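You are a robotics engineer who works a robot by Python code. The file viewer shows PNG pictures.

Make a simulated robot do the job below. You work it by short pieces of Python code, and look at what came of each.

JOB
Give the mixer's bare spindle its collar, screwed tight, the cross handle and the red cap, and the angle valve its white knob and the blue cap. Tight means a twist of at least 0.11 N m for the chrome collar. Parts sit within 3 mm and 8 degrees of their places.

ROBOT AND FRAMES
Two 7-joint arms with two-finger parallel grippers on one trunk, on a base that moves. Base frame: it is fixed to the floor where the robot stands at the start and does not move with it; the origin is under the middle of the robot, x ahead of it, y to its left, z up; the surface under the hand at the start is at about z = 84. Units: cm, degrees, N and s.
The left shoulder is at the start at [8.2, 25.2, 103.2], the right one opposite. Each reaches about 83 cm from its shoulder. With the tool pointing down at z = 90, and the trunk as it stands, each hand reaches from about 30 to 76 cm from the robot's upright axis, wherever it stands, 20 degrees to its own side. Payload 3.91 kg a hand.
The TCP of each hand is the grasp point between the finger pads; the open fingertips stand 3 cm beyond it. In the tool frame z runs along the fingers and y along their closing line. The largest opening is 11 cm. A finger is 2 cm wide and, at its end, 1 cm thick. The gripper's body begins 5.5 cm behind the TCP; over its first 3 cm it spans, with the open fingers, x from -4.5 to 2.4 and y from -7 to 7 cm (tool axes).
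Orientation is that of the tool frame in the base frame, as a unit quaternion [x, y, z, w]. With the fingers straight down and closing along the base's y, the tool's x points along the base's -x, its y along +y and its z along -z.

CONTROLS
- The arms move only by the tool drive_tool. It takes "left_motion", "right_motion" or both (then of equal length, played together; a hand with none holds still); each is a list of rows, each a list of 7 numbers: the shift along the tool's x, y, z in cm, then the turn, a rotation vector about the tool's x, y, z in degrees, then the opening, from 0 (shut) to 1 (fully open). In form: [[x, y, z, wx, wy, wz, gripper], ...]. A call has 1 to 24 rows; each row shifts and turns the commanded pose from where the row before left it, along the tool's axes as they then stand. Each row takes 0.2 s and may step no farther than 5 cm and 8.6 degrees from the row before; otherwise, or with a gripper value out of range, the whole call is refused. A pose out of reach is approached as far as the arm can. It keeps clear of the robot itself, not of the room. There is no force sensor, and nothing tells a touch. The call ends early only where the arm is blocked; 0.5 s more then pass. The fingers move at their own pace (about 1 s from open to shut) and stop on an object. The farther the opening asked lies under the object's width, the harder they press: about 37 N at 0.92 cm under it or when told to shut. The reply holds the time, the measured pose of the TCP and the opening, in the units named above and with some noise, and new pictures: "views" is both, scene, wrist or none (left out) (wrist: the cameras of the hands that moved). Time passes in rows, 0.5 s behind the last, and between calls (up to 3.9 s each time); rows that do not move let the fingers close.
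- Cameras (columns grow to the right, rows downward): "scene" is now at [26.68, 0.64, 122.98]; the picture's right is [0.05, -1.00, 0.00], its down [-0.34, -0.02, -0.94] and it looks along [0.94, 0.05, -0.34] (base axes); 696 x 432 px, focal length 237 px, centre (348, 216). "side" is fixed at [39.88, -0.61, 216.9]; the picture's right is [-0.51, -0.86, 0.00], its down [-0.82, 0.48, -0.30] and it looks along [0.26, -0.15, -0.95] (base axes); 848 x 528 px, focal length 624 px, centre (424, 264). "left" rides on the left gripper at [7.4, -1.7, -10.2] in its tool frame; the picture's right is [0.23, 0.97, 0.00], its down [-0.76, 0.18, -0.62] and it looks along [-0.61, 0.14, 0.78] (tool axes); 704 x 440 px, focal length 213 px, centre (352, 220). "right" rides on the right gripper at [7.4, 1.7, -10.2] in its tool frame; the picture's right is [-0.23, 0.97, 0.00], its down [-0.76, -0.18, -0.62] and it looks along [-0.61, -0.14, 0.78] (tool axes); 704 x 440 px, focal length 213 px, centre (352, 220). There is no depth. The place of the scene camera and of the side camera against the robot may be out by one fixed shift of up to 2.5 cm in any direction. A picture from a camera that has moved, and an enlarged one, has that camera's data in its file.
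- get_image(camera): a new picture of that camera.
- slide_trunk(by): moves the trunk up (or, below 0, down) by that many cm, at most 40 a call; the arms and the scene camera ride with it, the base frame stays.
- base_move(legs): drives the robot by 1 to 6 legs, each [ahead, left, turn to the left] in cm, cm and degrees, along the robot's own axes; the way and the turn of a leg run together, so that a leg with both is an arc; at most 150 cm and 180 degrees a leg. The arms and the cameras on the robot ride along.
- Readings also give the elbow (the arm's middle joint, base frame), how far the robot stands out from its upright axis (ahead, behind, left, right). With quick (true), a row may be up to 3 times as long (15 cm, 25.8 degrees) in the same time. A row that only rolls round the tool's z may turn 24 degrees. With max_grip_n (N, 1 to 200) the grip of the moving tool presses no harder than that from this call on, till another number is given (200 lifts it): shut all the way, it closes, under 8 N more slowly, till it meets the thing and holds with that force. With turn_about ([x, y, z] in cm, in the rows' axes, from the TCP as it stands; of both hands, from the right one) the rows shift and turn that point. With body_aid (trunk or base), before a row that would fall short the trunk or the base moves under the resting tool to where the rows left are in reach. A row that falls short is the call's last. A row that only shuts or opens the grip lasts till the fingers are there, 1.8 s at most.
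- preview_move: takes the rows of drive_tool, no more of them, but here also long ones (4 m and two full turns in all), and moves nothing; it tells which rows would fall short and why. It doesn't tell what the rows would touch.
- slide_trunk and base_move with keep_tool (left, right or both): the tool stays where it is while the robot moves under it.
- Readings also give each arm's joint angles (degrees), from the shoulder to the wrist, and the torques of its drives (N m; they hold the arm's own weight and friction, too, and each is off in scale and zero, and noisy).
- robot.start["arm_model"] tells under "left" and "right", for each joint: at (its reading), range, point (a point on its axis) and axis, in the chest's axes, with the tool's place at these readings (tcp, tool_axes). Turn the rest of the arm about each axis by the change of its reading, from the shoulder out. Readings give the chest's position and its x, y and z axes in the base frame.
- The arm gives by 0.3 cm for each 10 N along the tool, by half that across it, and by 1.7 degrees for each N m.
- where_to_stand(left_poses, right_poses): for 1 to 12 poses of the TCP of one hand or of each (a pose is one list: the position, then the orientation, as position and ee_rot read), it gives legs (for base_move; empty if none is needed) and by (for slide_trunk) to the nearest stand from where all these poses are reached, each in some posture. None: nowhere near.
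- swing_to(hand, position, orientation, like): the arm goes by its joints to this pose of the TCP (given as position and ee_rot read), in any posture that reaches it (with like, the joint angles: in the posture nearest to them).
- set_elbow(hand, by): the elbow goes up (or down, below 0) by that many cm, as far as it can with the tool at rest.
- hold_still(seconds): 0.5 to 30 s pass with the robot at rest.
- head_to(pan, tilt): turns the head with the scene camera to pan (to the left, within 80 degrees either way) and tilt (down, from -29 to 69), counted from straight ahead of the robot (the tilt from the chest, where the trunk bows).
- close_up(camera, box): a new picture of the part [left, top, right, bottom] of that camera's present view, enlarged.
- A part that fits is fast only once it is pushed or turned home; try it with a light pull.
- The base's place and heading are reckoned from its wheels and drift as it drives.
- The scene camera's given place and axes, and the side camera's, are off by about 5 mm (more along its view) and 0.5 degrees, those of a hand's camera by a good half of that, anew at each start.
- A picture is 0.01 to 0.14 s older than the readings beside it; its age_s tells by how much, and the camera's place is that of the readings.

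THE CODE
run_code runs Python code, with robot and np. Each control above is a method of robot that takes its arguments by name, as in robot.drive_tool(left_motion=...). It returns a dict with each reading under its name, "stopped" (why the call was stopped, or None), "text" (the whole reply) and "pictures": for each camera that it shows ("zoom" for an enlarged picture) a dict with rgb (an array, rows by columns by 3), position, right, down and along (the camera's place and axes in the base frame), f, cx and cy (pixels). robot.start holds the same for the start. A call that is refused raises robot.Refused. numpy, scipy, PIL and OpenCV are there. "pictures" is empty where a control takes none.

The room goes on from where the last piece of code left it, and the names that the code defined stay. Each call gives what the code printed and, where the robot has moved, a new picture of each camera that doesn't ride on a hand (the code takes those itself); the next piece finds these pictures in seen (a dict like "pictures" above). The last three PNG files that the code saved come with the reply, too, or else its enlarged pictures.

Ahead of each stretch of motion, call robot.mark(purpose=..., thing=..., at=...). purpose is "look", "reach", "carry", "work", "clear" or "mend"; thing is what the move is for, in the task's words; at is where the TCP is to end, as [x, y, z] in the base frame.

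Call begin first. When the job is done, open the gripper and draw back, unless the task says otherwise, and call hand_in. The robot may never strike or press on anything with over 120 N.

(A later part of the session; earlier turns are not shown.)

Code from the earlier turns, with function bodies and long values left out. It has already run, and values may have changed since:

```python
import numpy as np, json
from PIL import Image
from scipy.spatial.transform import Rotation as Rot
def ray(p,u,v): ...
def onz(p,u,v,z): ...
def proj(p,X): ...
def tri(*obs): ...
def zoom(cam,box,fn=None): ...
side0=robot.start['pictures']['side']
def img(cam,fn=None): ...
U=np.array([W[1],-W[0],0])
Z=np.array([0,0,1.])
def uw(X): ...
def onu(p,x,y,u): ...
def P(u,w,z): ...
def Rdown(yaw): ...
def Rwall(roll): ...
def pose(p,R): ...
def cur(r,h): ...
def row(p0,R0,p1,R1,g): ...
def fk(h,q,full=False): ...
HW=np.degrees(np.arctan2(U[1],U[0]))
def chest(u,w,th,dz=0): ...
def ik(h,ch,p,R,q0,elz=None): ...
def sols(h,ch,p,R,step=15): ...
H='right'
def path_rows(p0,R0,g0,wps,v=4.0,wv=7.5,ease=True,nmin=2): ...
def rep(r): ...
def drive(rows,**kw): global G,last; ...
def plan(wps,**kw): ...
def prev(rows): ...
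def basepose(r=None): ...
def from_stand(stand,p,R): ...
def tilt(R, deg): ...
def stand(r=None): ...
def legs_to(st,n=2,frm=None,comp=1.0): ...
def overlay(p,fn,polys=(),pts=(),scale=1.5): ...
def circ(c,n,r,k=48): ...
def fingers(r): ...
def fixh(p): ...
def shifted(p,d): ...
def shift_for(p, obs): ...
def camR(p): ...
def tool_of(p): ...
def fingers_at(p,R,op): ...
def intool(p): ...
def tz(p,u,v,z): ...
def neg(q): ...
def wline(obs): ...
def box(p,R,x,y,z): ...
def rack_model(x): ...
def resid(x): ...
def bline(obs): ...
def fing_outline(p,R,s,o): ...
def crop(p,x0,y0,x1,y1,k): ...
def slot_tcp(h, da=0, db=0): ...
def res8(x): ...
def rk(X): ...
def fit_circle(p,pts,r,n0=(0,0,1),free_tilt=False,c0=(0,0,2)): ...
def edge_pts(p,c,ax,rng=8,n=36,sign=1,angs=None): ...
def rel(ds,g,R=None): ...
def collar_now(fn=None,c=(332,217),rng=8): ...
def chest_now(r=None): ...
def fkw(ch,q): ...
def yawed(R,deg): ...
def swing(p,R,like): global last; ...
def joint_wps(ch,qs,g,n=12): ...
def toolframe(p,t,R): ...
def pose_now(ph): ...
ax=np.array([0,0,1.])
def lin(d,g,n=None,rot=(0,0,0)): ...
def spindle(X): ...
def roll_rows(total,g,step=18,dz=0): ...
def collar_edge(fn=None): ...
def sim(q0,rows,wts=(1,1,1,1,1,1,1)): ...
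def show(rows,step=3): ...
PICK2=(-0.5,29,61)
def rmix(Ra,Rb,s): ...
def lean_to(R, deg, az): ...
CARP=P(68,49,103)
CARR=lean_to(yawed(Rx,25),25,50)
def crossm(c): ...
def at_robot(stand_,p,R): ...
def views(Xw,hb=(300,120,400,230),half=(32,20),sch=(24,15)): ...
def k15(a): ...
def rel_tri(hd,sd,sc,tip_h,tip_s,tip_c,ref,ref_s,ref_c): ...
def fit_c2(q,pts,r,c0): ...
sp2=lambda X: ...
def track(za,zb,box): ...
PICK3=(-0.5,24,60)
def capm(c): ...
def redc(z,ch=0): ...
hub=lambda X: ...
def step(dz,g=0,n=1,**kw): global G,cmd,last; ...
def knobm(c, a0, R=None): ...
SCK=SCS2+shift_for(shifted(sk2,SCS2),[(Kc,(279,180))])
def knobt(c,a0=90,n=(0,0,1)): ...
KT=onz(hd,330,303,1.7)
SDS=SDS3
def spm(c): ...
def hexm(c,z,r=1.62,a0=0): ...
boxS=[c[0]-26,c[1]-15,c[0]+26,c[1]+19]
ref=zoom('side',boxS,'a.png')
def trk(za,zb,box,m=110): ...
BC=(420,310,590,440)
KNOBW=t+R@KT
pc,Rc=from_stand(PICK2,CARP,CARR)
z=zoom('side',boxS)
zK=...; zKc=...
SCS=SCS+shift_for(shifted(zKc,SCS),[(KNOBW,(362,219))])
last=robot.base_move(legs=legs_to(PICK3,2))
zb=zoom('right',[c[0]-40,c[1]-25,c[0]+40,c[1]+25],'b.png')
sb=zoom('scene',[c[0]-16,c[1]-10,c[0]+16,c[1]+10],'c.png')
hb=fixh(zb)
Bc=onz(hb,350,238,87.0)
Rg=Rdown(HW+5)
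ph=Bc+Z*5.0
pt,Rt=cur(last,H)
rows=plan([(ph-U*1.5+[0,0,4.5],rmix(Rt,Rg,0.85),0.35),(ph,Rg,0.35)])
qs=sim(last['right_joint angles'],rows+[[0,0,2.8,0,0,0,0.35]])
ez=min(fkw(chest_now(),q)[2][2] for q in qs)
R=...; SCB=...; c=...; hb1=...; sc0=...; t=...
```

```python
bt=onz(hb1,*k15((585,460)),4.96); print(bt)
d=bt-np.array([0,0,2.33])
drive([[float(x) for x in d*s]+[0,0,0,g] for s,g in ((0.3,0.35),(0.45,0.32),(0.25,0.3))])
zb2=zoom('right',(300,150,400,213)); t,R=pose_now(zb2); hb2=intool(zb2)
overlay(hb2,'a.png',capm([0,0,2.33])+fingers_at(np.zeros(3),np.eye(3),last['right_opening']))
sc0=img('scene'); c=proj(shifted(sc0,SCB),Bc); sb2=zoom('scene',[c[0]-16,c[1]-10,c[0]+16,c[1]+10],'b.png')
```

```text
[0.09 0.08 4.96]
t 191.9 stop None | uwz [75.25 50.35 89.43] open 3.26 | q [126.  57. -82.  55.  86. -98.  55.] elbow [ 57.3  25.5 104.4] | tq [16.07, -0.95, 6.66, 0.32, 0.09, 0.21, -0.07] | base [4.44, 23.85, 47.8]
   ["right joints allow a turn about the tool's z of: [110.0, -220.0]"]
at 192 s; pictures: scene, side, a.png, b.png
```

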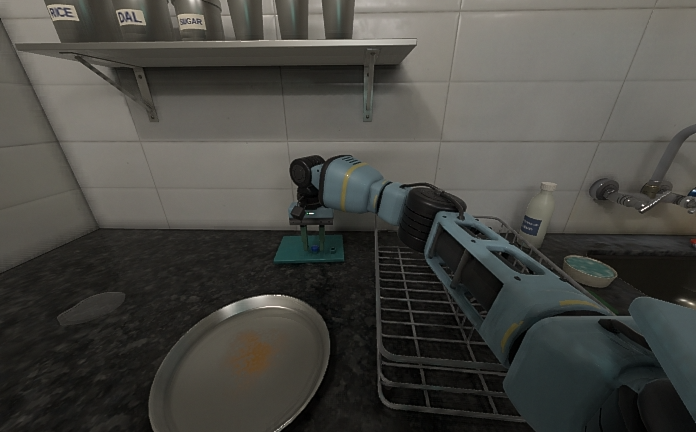

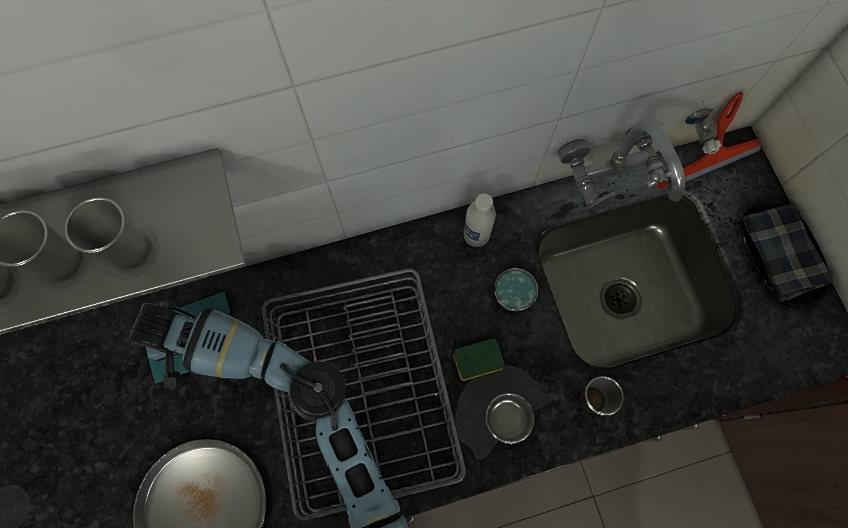

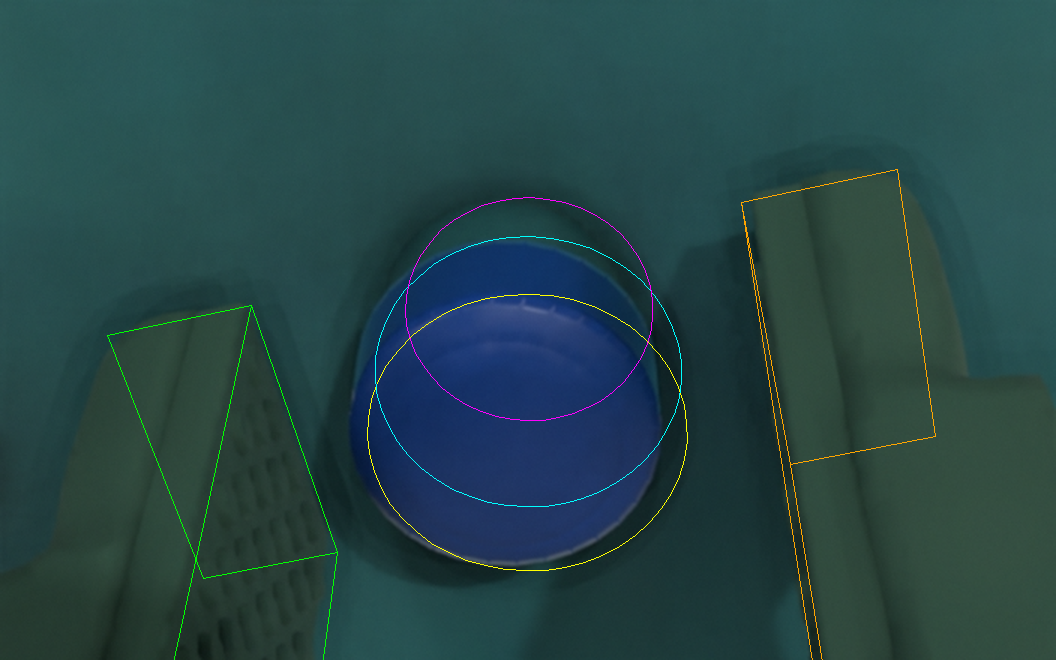

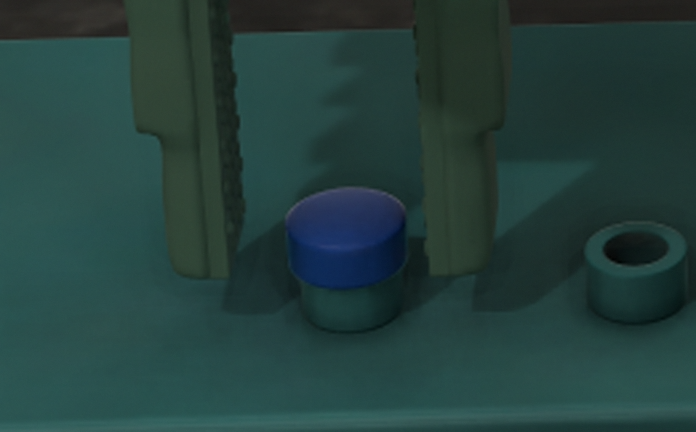

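```python
drive([[0,-0.13,0.06,0,0,0,0.25],[0,0,0,0,0,0,0]])
zb3=zoom('right',(300,150,400,213)); hb3=intool(zb3)
overlay(hb3,'a.png',capm([0,0,2.33])[:2]+fingers_at(np.zeros(3),np.eye(3),last['right_opening']+0.12))
sb3=zoom('scene',[c[0]-16,c[1]-10,c[0]+16,c[1]+10],'b.png')
if 1.8<last['right_opening']<2.1:
    pc,Rc=from_stand(PICK2,CARP,CARR); pt,Rt=cur(last,H)
    rows=plan([(pt+Z*1.5,Rt,0),(pt+Z*3.5,Rt,0),(pt-U*1.5+[0,0,7.5],rmix(Rt,Rc,0.2),0),(pc,Rc,0)]); show(rows)
    robot.mark(purpose='carry',thing='blue cap',at=[float(x) for x in KNOBW-U*3.15])
    drive(rows)
    zb4=zoom('right',(300,150,400,213),'c.png'); print(trk(zb3,zb4,(235,180,450,385),30))
```

```text
t 192.6 stop None | uwz [75.13 50.28 89.33] open 1.96 | q [126.  57. -82.  55.  86. -98.  55.] elbow [ 57.3  25.3 104.2] | tq [16.29, -0.51, 6.08, 0.55, 0.08, 0.21, -0.05] | base [4.44, 23.85, 47.8]
   ["right joints allow a turn about the tool's z of: [110.0, -220.0]"]
    2 [ 133.   60.  -80.   63.   84. -103.   57.] tcp [73.7 50.2 96.9] elbow [ 57.5  23.6 106.6] wrist [ 73.  49. 116.]
    5 [137.  76. -75.  97.  84. -97.  65.] tcp [ 67.6  46.4 102.6] elbow [ 57.2  13.8 106.2] wrist [ 63.  41. 120.]
    6 [137.  79. -75. 101.  84. -96.  66.] tcp [ 66.6  45.5 103. ] elbow [ 57.   12.3 105.9] wrist [ 62.  39. 120.]
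    min elbow z 104.7
t 194.6 stop None | uwz [ 66.54  45.69 103.05] open 1.96 | q [136.  78. -74. 101.  84. -96.  65.] elbow [ 57.2  12.6 105.9] | tq [9.44, -3.54, 7.34, -0.86, -0.15, 0.45, -0.09] | base [4.44, 23.85, 47.8]
   ["right joints allow a turn about the tool's z of: [100.0, -230.0]"]
[ 0.2 -0. ]
at 195 s; pictures: scene, side, a.png, b.png, c.png
```

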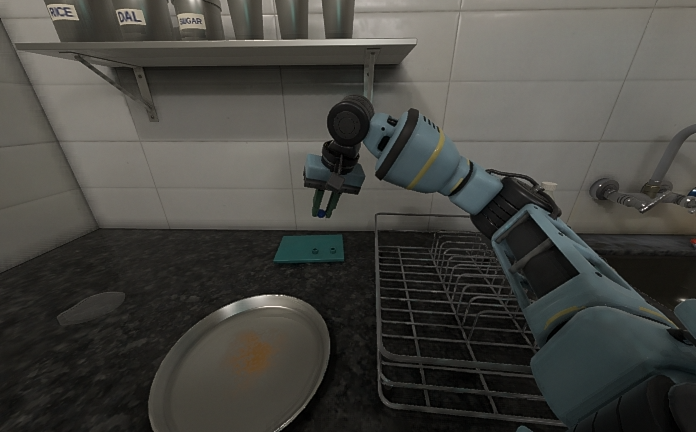

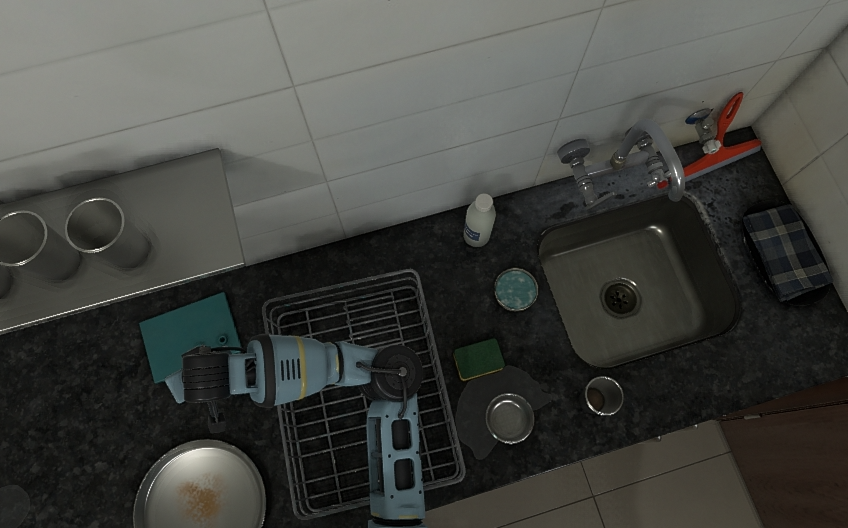

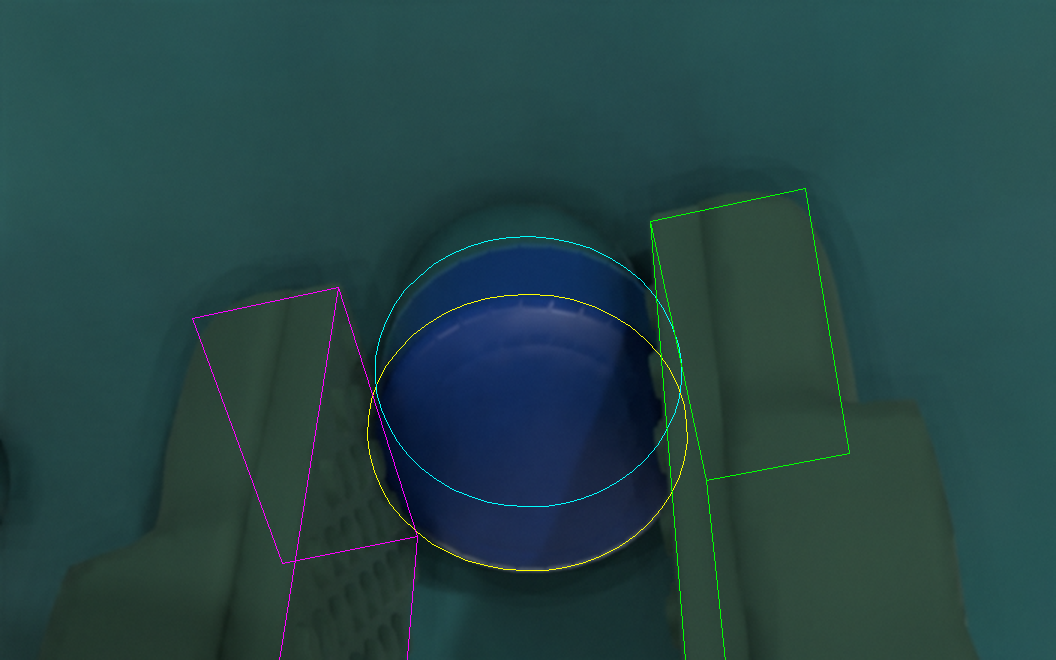

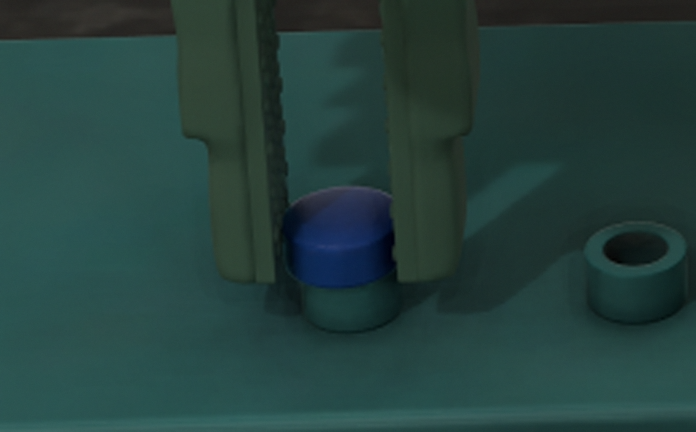

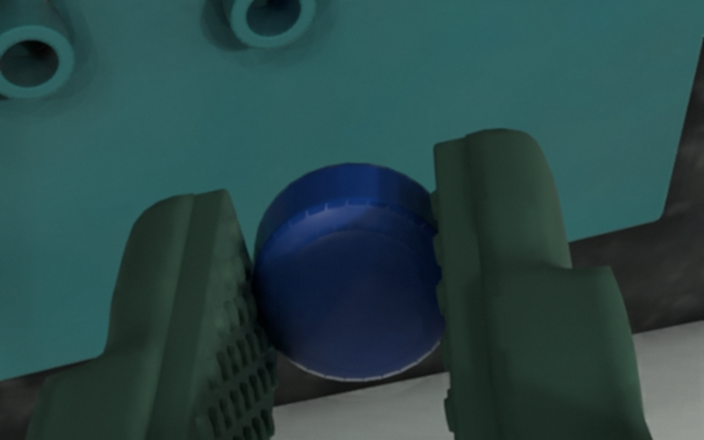

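```python
last=robot.base_move(legs=legs_to((-0.9,-21.5,14),2)); rep(last); print(stand(),last['stands out'])
zb5=zoom('right',(300,150,400,213),'c.png'); print(trk(zb3,zb5,(235,180,450,385),30))
sc0=img('scene'); c=proj(shifted(sc0,SCS),KNOBW); vc=zoom('scene',[c[0]-24,c[1]-15,c[0]+24,c[1]+15],'a.png')
```

```text
t 198.7 stop None | uwz [ 59.8  -59.64 102.98] open 1.96 | q [136.  78. -74. 101.  84. -96.  65.] elbow [ 28.8 -74.4 105.8] | tq [10.56, -3.26, 7.35, -0.88, -0.24, 0.43, -0.03] | base [-7.07, -22.0, -1.0]
[ -1.41 -23.07  13.32] [54.2, 31.7, 54.8, 63.7]
[0.8 1.3]
at 199 s; pictures: scene, side, c.png, a.png
```

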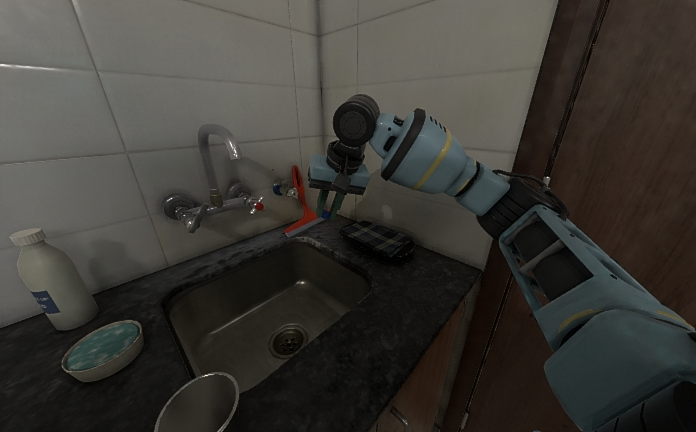

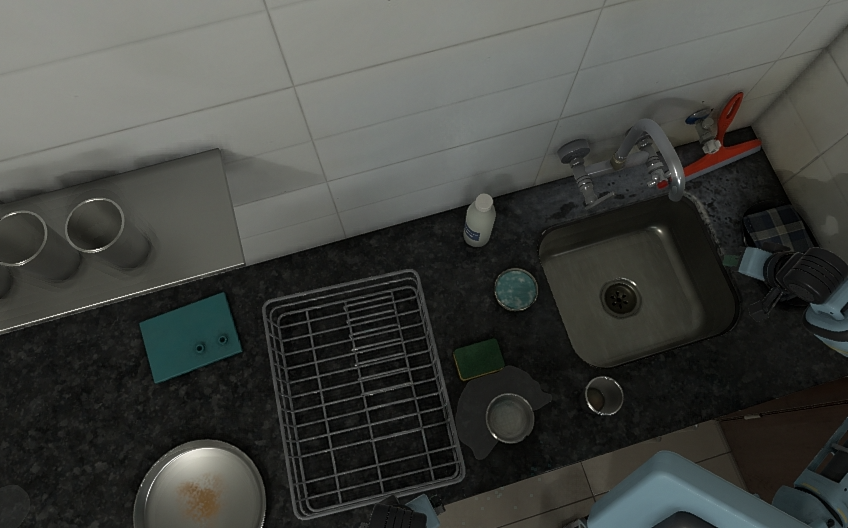

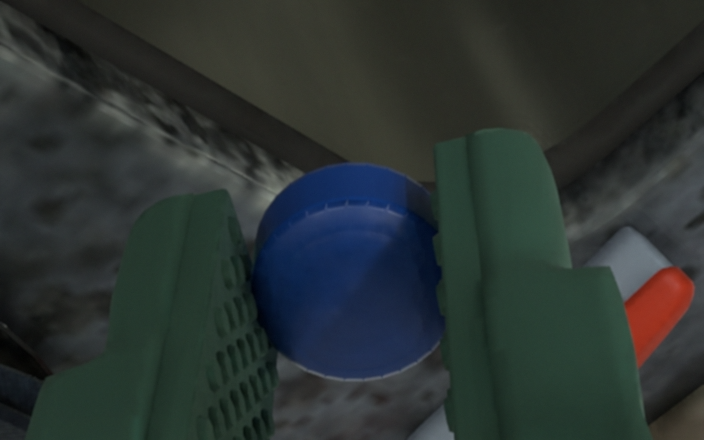

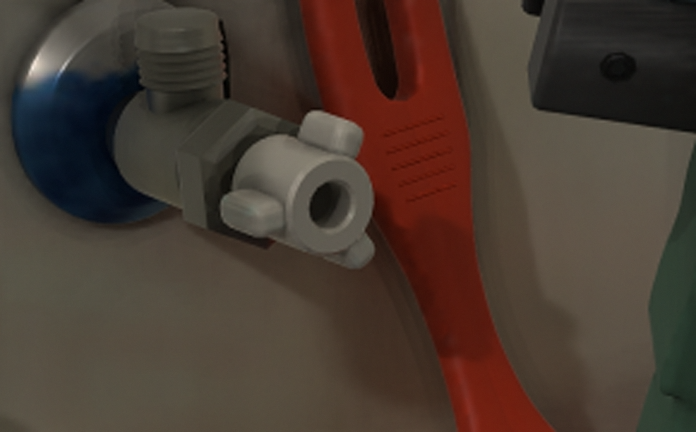

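```python
sv=shifted(vc,SCS); K1=onz(sv,331,206,97.58); K2=onu(sv,331,206,85.58); print(uw(K1),uw(K2))
KW=(K1+K2)/2; KW[2]=97.58
Rp=Rwall(0); pt,Rt=cur(last,H)
CT=np.array([-0.02,0.0,2.3])
tg=KW-U*(3.1+0.63+3.3)
rows=plan([(P(71.5,uw(KW)[1]+1,99.0),rmix(Rt,Rp,0.8),0),(tg,Rp,0)]); show(rows,2); prev(rows)
drive(rows)
SDS=SDS+shift_for(shifted(zK,SDS),[(KW,(483,360))])
hd,sd,sc,t,R=views(KW-U*2,hb=(305,135,405,215),half=(44,28),sch=(28,18))
kt=R.T@(KW-t); print('knob in tool',kt)
def capt(c): c=np.array(c,float); return [circ(c,ax,1.02),circ(c+0.8*ax,ax,1.02),circ(c+1.43*ax,ax,0.5)]
for p_,fn in ((hd,'a.png'),(sd,'b.png'),(sc,'c.png')): overlay(p_,fn,capt(CT)+[circ(kt,ax,0.58),circ(kt+0.08*ax,ax,1.15)])
```

```text
[ 86.03 -67.41  97.58] [ 85.58 -67.14  97.75]
    1 [135.  82. -74. 105.  79. -90.  63.] tcp [ 60.3 -60.6 102.6] elbow [ 27.  -75.2 105.3] wrist [ 50. -60. 119.]
    3 [132.  87. -76. 110.  69. -76.  60.] tcp [ 62.3 -62.3 101.8] elbow [ 24.5 -76.3 104.4] wrist [ 49. -61. 115.]
    5 [128.  90. -80. 110.  57. -59.  59.] tcp [ 65.4 -63.9 100.8] elbow [ 23.1 -76.9 103.8] wrist [ 49. -63. 111.]
    7 [124.  89. -84. 106.  39. -41.  65.] tcp [ 69.3 -65.4  99.6] elbow [ 23.4 -76.8 103.3] wrist [ 51. -64. 106.]
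    9 [118.  84. -87.  94.   8. -25.  86.] tcp [ 74.4 -66.8  98.4] elbow [ 26.2 -75.6 102.5] wrist [ 56. -66. 101.]
    11 [108.  77. -80.  81. -20. -19. 108.] tcp [ 78.8 -67.2  97.6] elbow [ 29.8 -73.7 100.7] wrist [ 60. -67.  98.]
    min elbow z 100.7
12 rows: every row is in reach
t 201.5 stop None | uwz [ 78.74 -67.37  97.66] open 1.92 | q [109.  77. -80.  82. -19. -19. 108.] elbow [ 29.8 -73.8 100.7] | tq [12.53, 4.73, 8.26, 0.22, -0.17, -0.17, -0.1] | base [-7.1, -22.04, -1.0]
   ["right joints allow a turn about the tool's z of: [320.0, -310.0]"]
knob in tool [0.04 0.05 7.06]
at 201 s; pictures: scene, side, a.png, b.png, c.png
```

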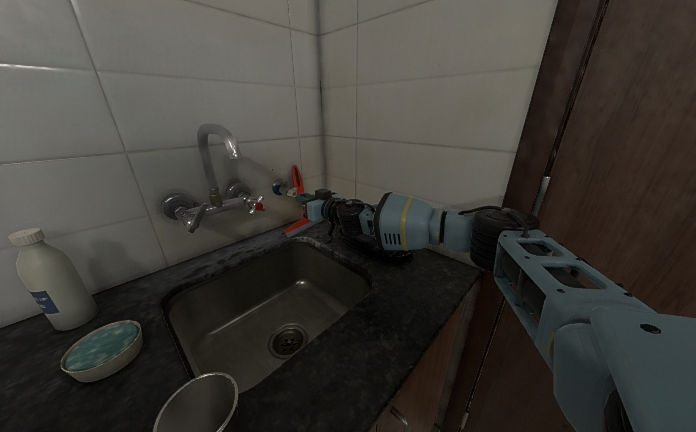

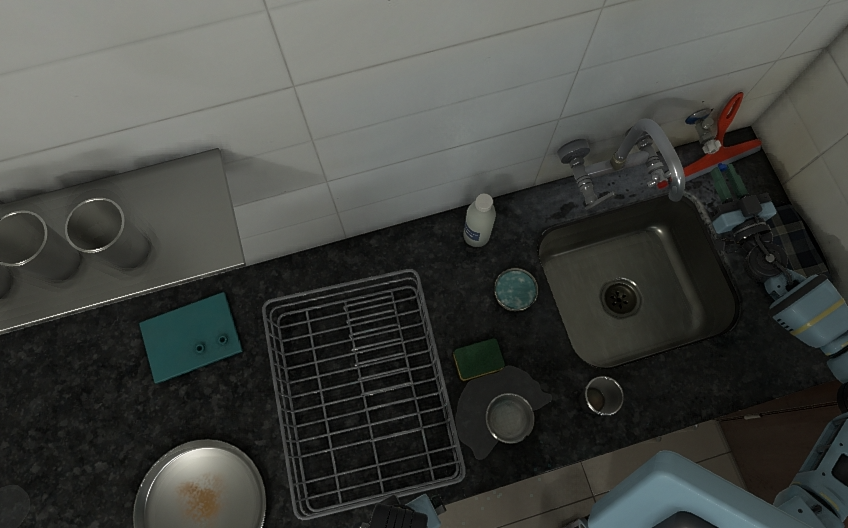

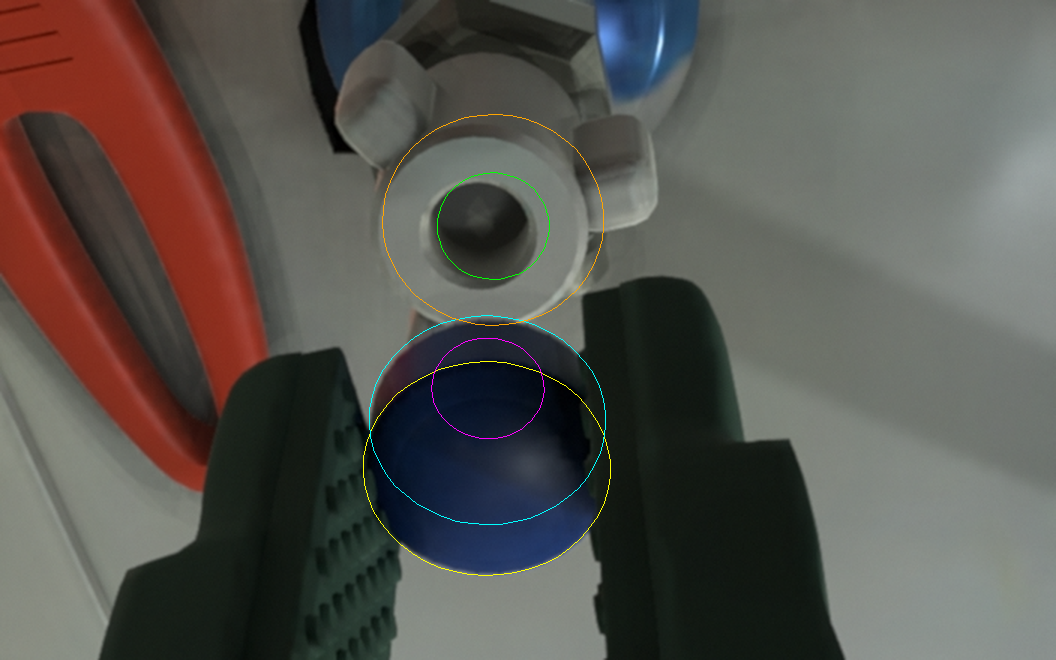

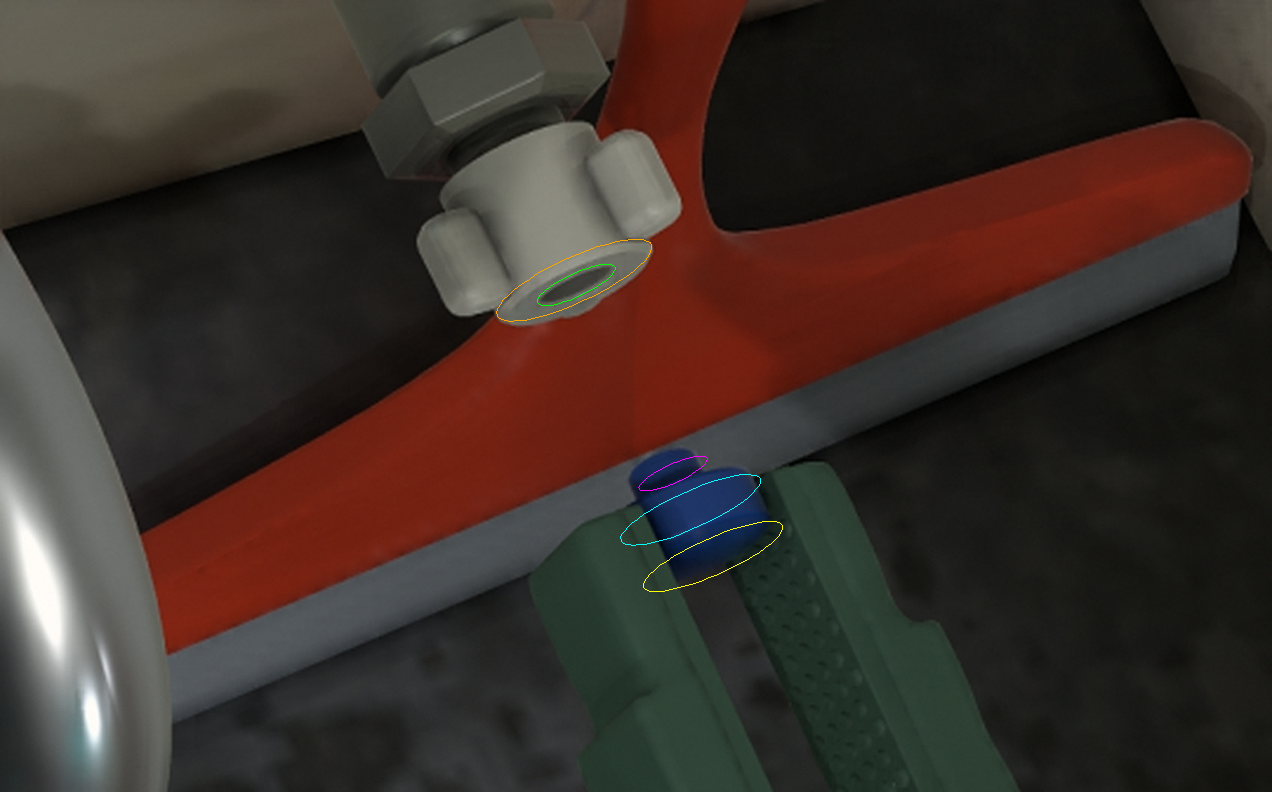

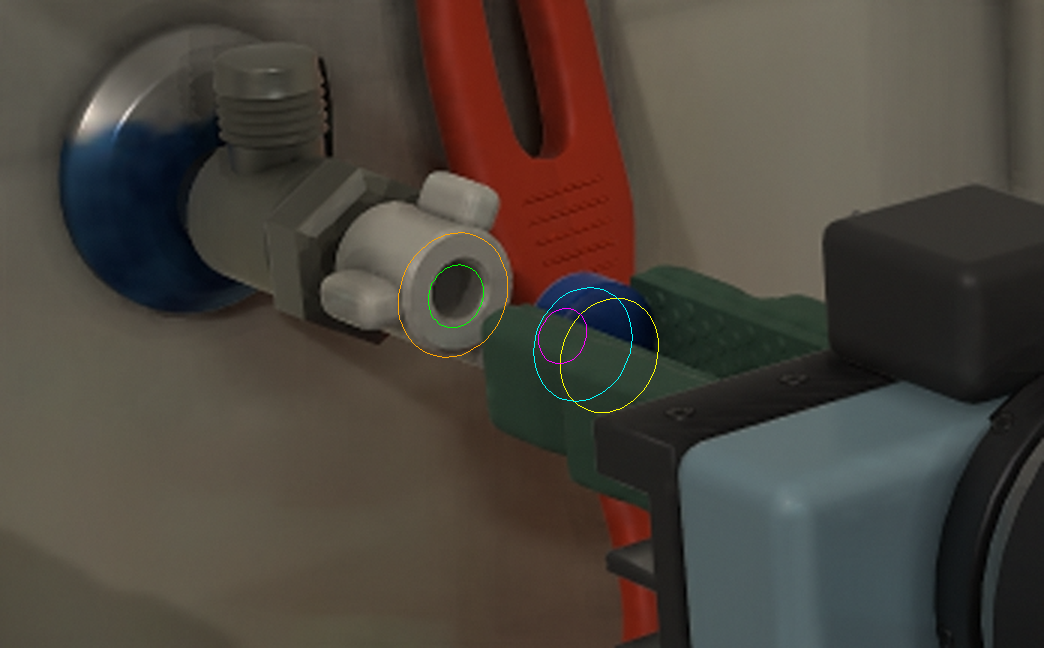

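```python
PEG=CT+np.array([0,0,1.43])
sd2=shifted(sd,shift_for(sd,[(PEG,k15((665,467)))]))
X,e=tri((hd,*k15((479,235))),(sd2,*k15((576,286)))); print(X,e)
sc2=shifted(sc,shift_for(sc,[(CT+[0,0,0.8],k15((580,329)))]))
X3,e=tri((hd,*k15((479,235))),(sd2,*k15((576,286))),(sc2,*k15((460,291)))); print(X3,e)
Xk=(X+X3)/2; KW=t+R@Xk
d=Xk-PEG-np.array([0,0,0.35]); print(d, Rot.from_matrix(R.T@Rp).as_rotvec(degrees=True))
drive([[float(x) for x in d*s]+[0,0,0,0] for s in (0.35,0.4,0.25)])
hd,sd,sc,t,R=views(KW,hb=(305,140,395,205),half=(26,17),sch=(20,13))
kt=R.T@(KW-t); print('knob in tool',kt)
for p_,fn in ((hd,'a.png'),(sd,'b.png'),(sc,'c.png')): overlay(p_,fn,[] if p_ is not hd else [circ(PEG+[0,0,0.35],ax,0.58),circ(PEG+[0,0,0.43],ax,1.15),circ(PEG+[0,0,0.35+2.1],ax,1.15)])
```

```text
[ 0.07 -0.07  6.92] [0.03, 0.03]
[ 0.13 -0.05  6.91] [0.08, 0.03, 0.09]
[ 0.12 -0.06  2.84] [-0.09 -0.02 -0.24]
t 202.4 stop None | uwz [ 81.58 -67.38  97.55] open 1.92 | q [109.  71. -79.  73. -20. -15. 107.] elbow [ 32.4 -72.2 100. ] | tq [13.36, 4.3, 8.42, 0.23, -0.22, -0.1, -0.06] | base [-7.1, -22.04, -1.0]
   ["right joints allow a turn about the tool's z of: [310.0, -330.0]"]
knob in tool [-0.04 -0.07  4.02]
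at 202 s; pictures: scene, side, a.png, b.png, c.png
```

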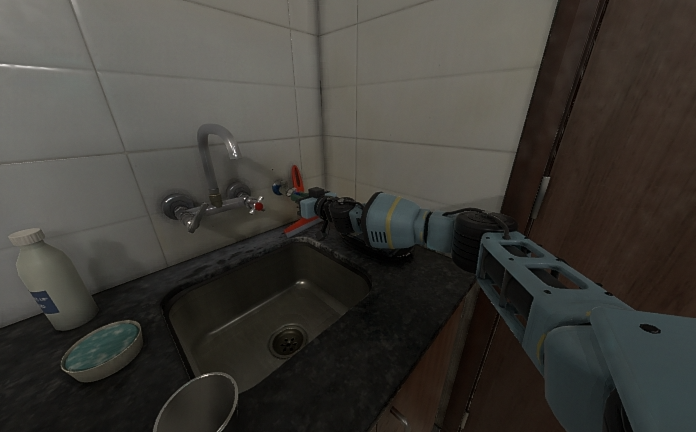

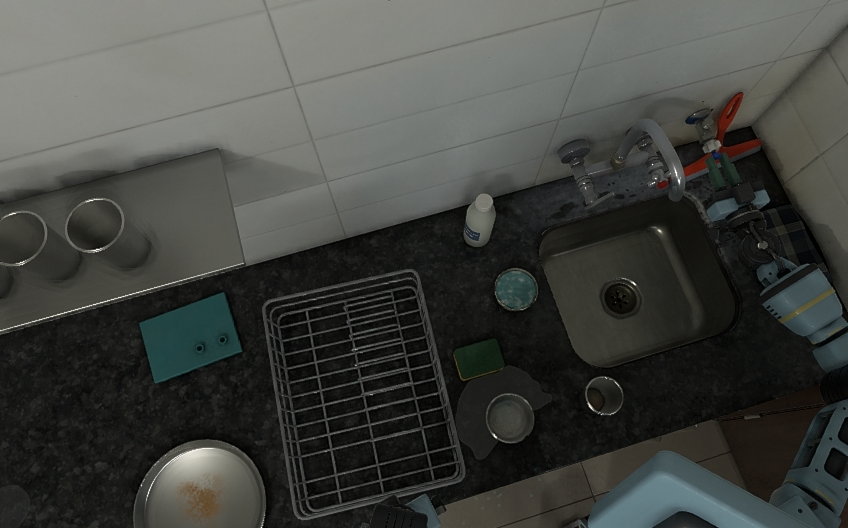

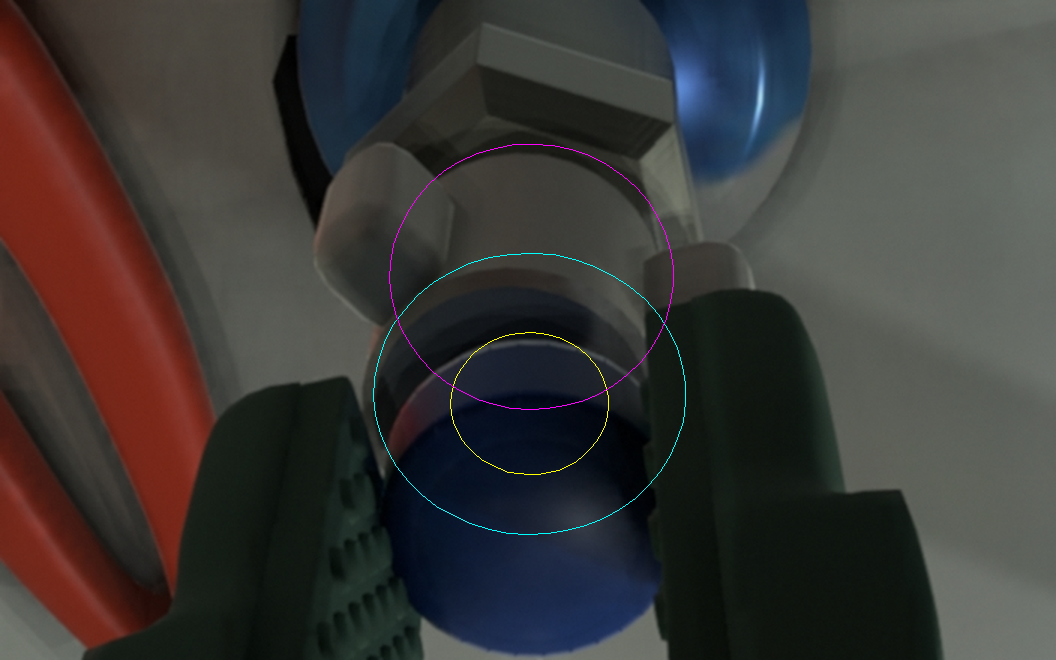

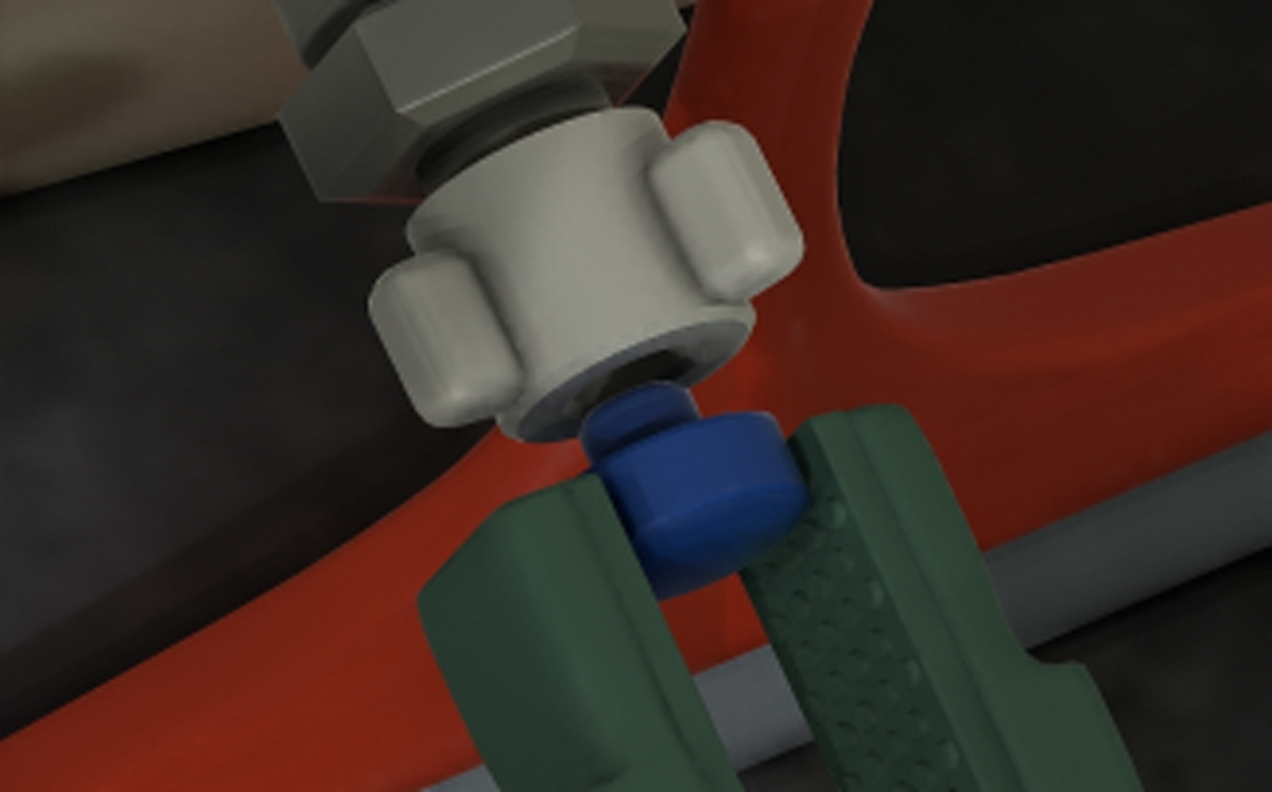

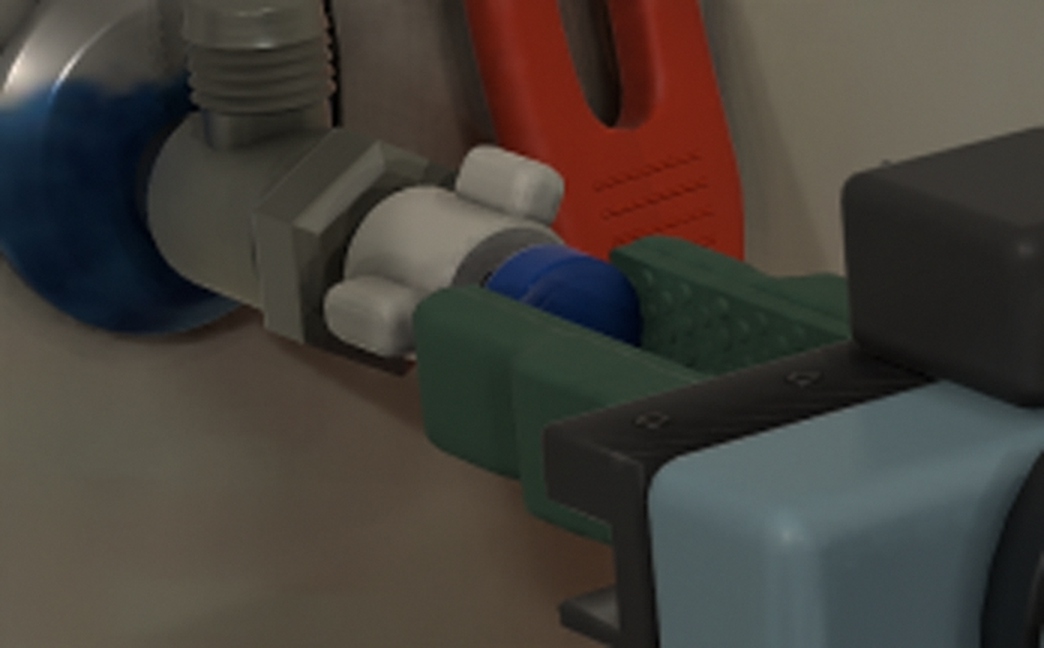

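```python
c=proj(shifted(side0,SDS),KW); boxS=[c[0]-26,c[1]-17,c[0]+26,c[1]+17]
ref=zoom('side',boxS)
BC=(430,300,535,385); BF=(280,330,400,480); BX=(290,80,480,220)
robot.mark(purpose='work',thing='blue cap',at=[float(x) for x in t+U*0.9])
last=robot.drive_tool(right_motion=[[-0.04,-0.1,0.1,0,0,0,0],[0,0,0.3,0,0,0,0],[0,0,0.3,0,0,0,0]]); rep(last); cmd=0.7
z=zoom('side',boxS,'a.png'); print(trk(ref,z,BC),trk(ref,z,BF),trk(ref,z,BX))
```

```text
t 203.3 stop None | uwz [ 82.2  -67.55  97.51] open 1.92 | q [109.  70. -78.  71. -20. -14. 107.] elbow [ 32.9 -71.4  99.7] | tq [14.0, 3.92, 8.75, 0.12, -0.22, -0.33, -0.1] | base [-7.09, -22.04, -1.0]
   ["right joints allow a turn about the tool's z of: [310.0, -330.0]"]
[ -7.6 -45.8] [ -5.8 -41.1] [-0.2 -0.5]
at 203 s; pictures: scene, side, a.png
```

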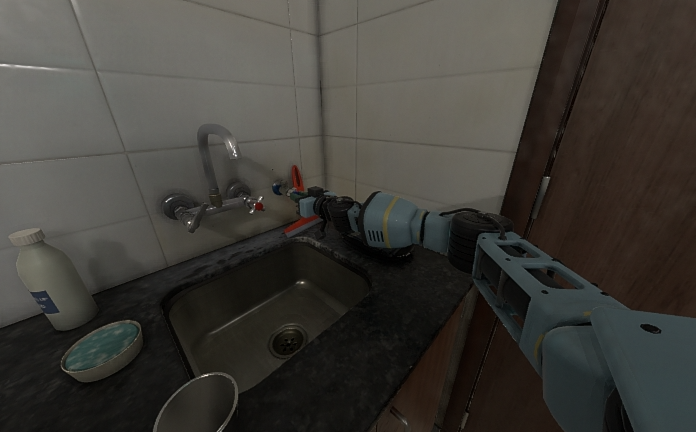

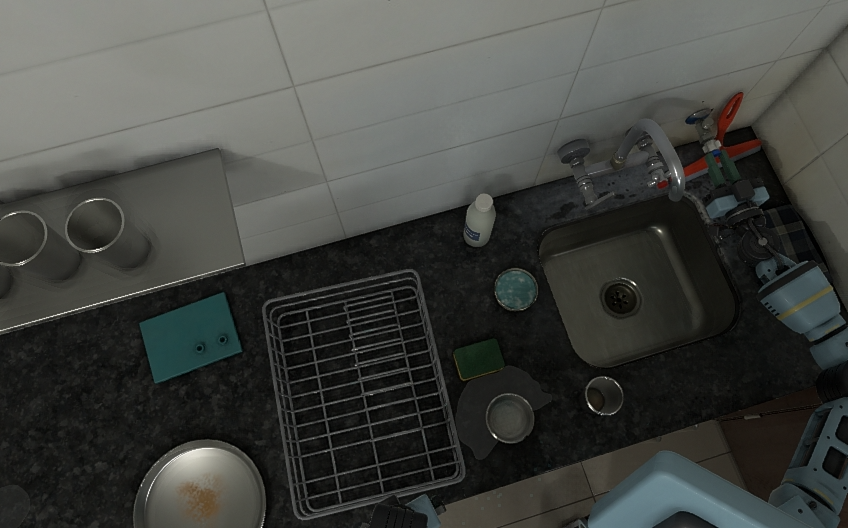

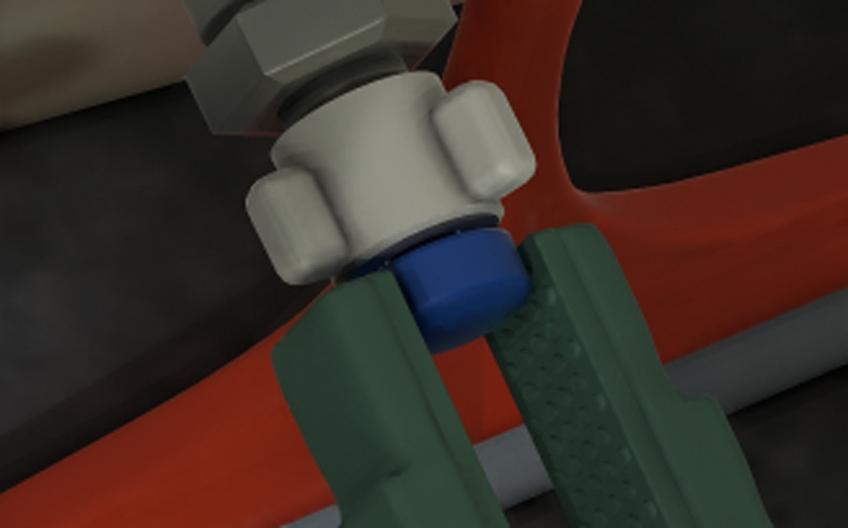

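```python
ref=z; BC=(425,250,530,340); BF=(275,285,390,430)
for dz in (0.2,0.25,0.3,0.4): z=step(dz)
Image.fromarray(z['rgb']).save('b.png')
zh=zoom('right',(300,150,400,213),'c.png')
```

```text
0.9 cap [-3.8 -8.4] fing [-1.5 -2. ] cross [-0.2 -0.3] | uwz [ 82.25 -67.47  97.47] op 1.92 tq [16.06, 3.44, 8.98, -0.33, -0.19, -0.33, -0.12] None
1.15 cap [ -8.6 -13.8] fing [-3.6 -4.3] cross [-0.1 -0.1] | uwz [ 82.3  -67.52  97.48] op 1.92 tq [16.27, 2.87, 8.94, -0.7, -0.23, -0.46, -0.08] None
1.45 cap [ -8. -14.] fing [-2.2 -3.7] cross [-0.1 -0.2] | uwz [ 82.3  -67.53  97.49] op 1.91 tq [17.18, 2.75, 10.76, -1.02, -0.31, -0.87, -0.05] None
1.85 cap [ -8.2 -14.2] fing [-3.2 -5.1] cross [-0.1 -0.2] | uwz [ 82.63 -67.56  97.58] op 1.92 tq [17.02, 0.96, 10.75, -1.87, -0.39, -0.93, -0.09] None
at 205 s; pictures: scene, side, b.png, c.png
```

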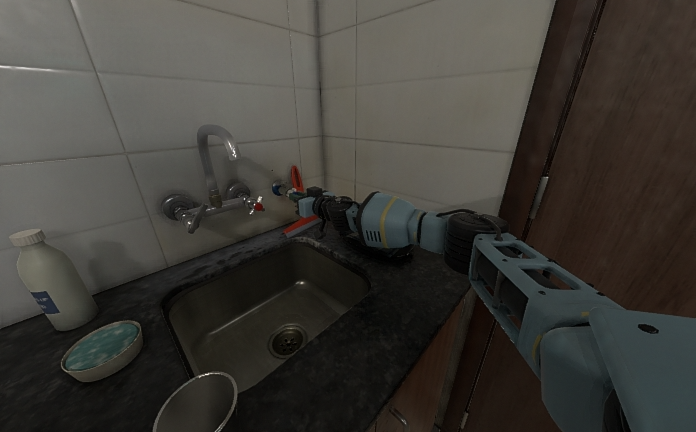

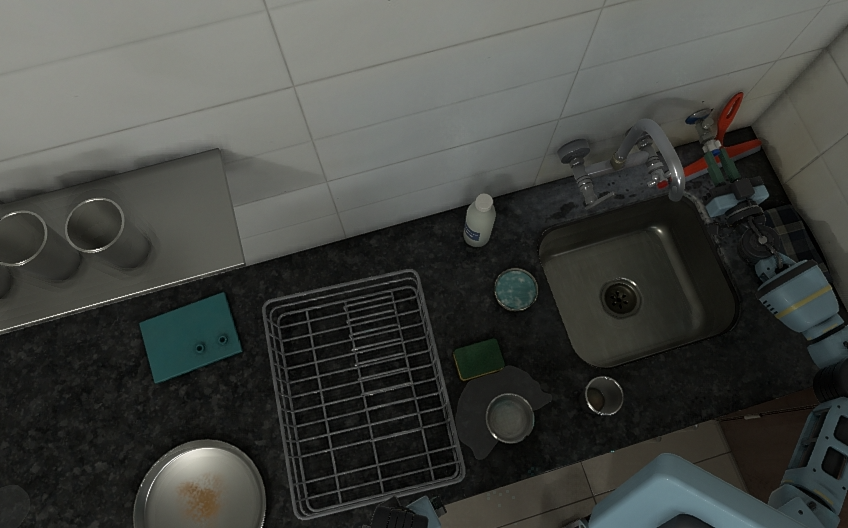

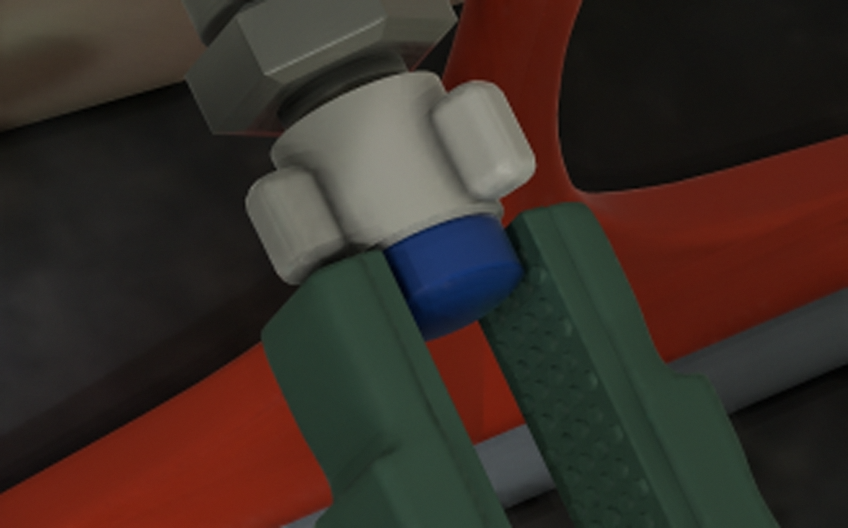

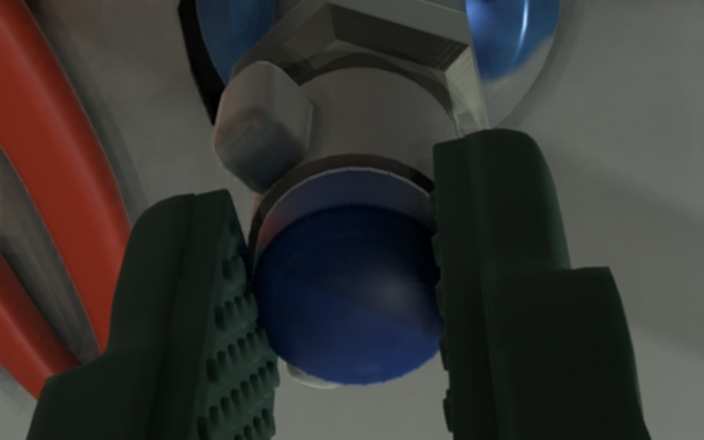

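```python
seat=z; BF=(300,252,400,330)
ref=seat; BC=(420,235,522,325)
z=step(-0.6,n=2)
for dz in (-0.14,-0.1,-0.08):
    z=step(dz)
    if np.linalg.norm(trk(ref,z,BC))>2.0 or last['right_joint torques'][3]>1.5: break
Image.fromarray(z['rgb']).save('b.png')
```

```text
1.25 cap [-0.2  0.3] fing [ 0.4 -1.4] cross [0.  0.1] | uwz [ 82.64 -67.55  97.57] op 1.91 tq [15.06, 2.65, 9.36, -0.06, -0.23, -0.3, -0.1] None
1.11 cap [-0.2  0.4] fing [ 0.3 -1.5] cross [0.  0.1] | uwz [ 82.64 -67.55  97.57] op 1.91 tq [15.2, 3.37, 8.63, 0.72, -0.27, -0.28, -0.06] None
1.01 cap [-0.4  0.5] fing [ 0.3 -1.5] cross [0.  0.1] | uwz [ 82.64 -67.55  97.57] op 1.91 tq [14.85, 2.77, 8.34, 0.62, -0.25, -0.04, -0.11] None
0.93 cap [-0.3  0.5] fing [ 0.3 -1.5] cross [0.  0.1] | uwz [ 82.64 -67.55  97.57] op 1.91 tq [14.24, 4.29, 8.87, 1.19, -0.4, -0.07, -0.02] None
at 207 s; pictures: scene, side, b.png
```

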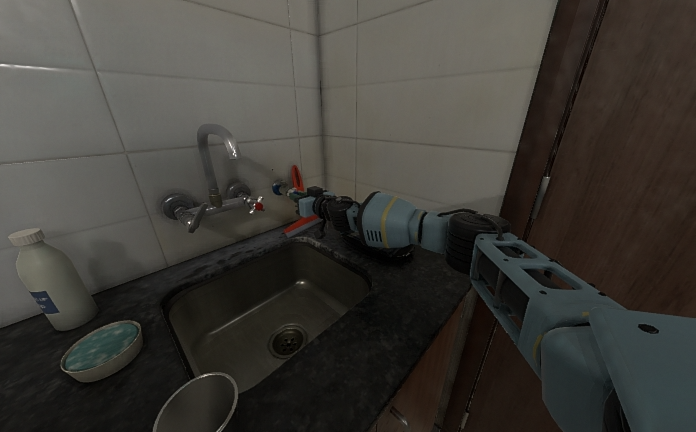

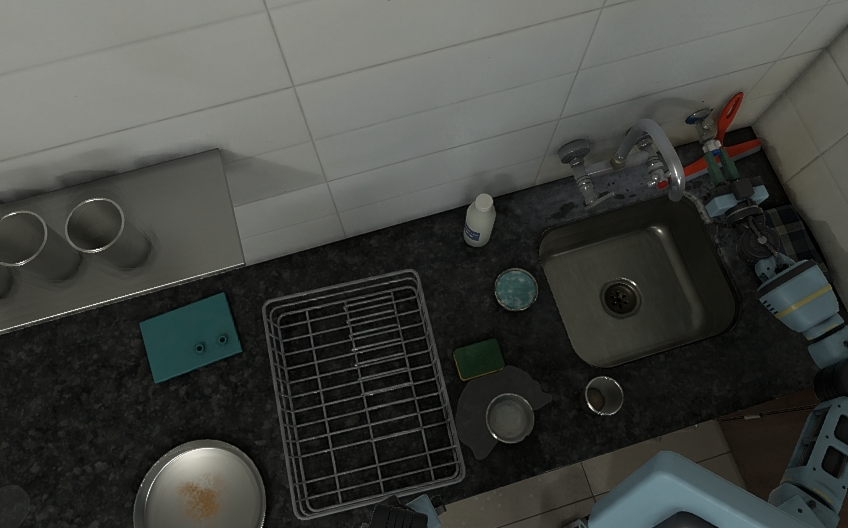

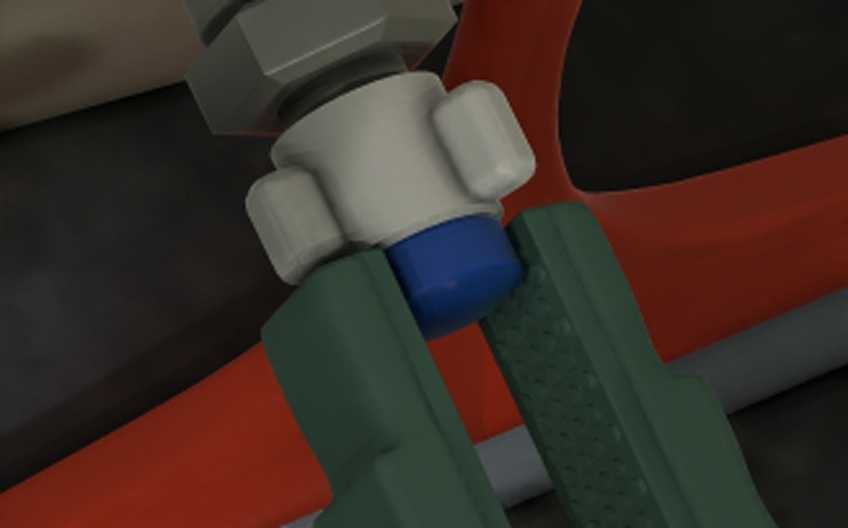

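```python
z=step(-0.08)
Image.fromarray(z['rgb']).save('b.png')
```

```text
0.85 cap [-0.4  0.5] fing [ 0.1 -1.4] cross [0.  0.1] | uwz [ 82.64 -67.55  97.57] op 1.91 tq [13.36, 3.78, 7.77, 0.56, -0.24, 0.02, 0.0] None
at 208 s; pictures: scene, side, b.png
```

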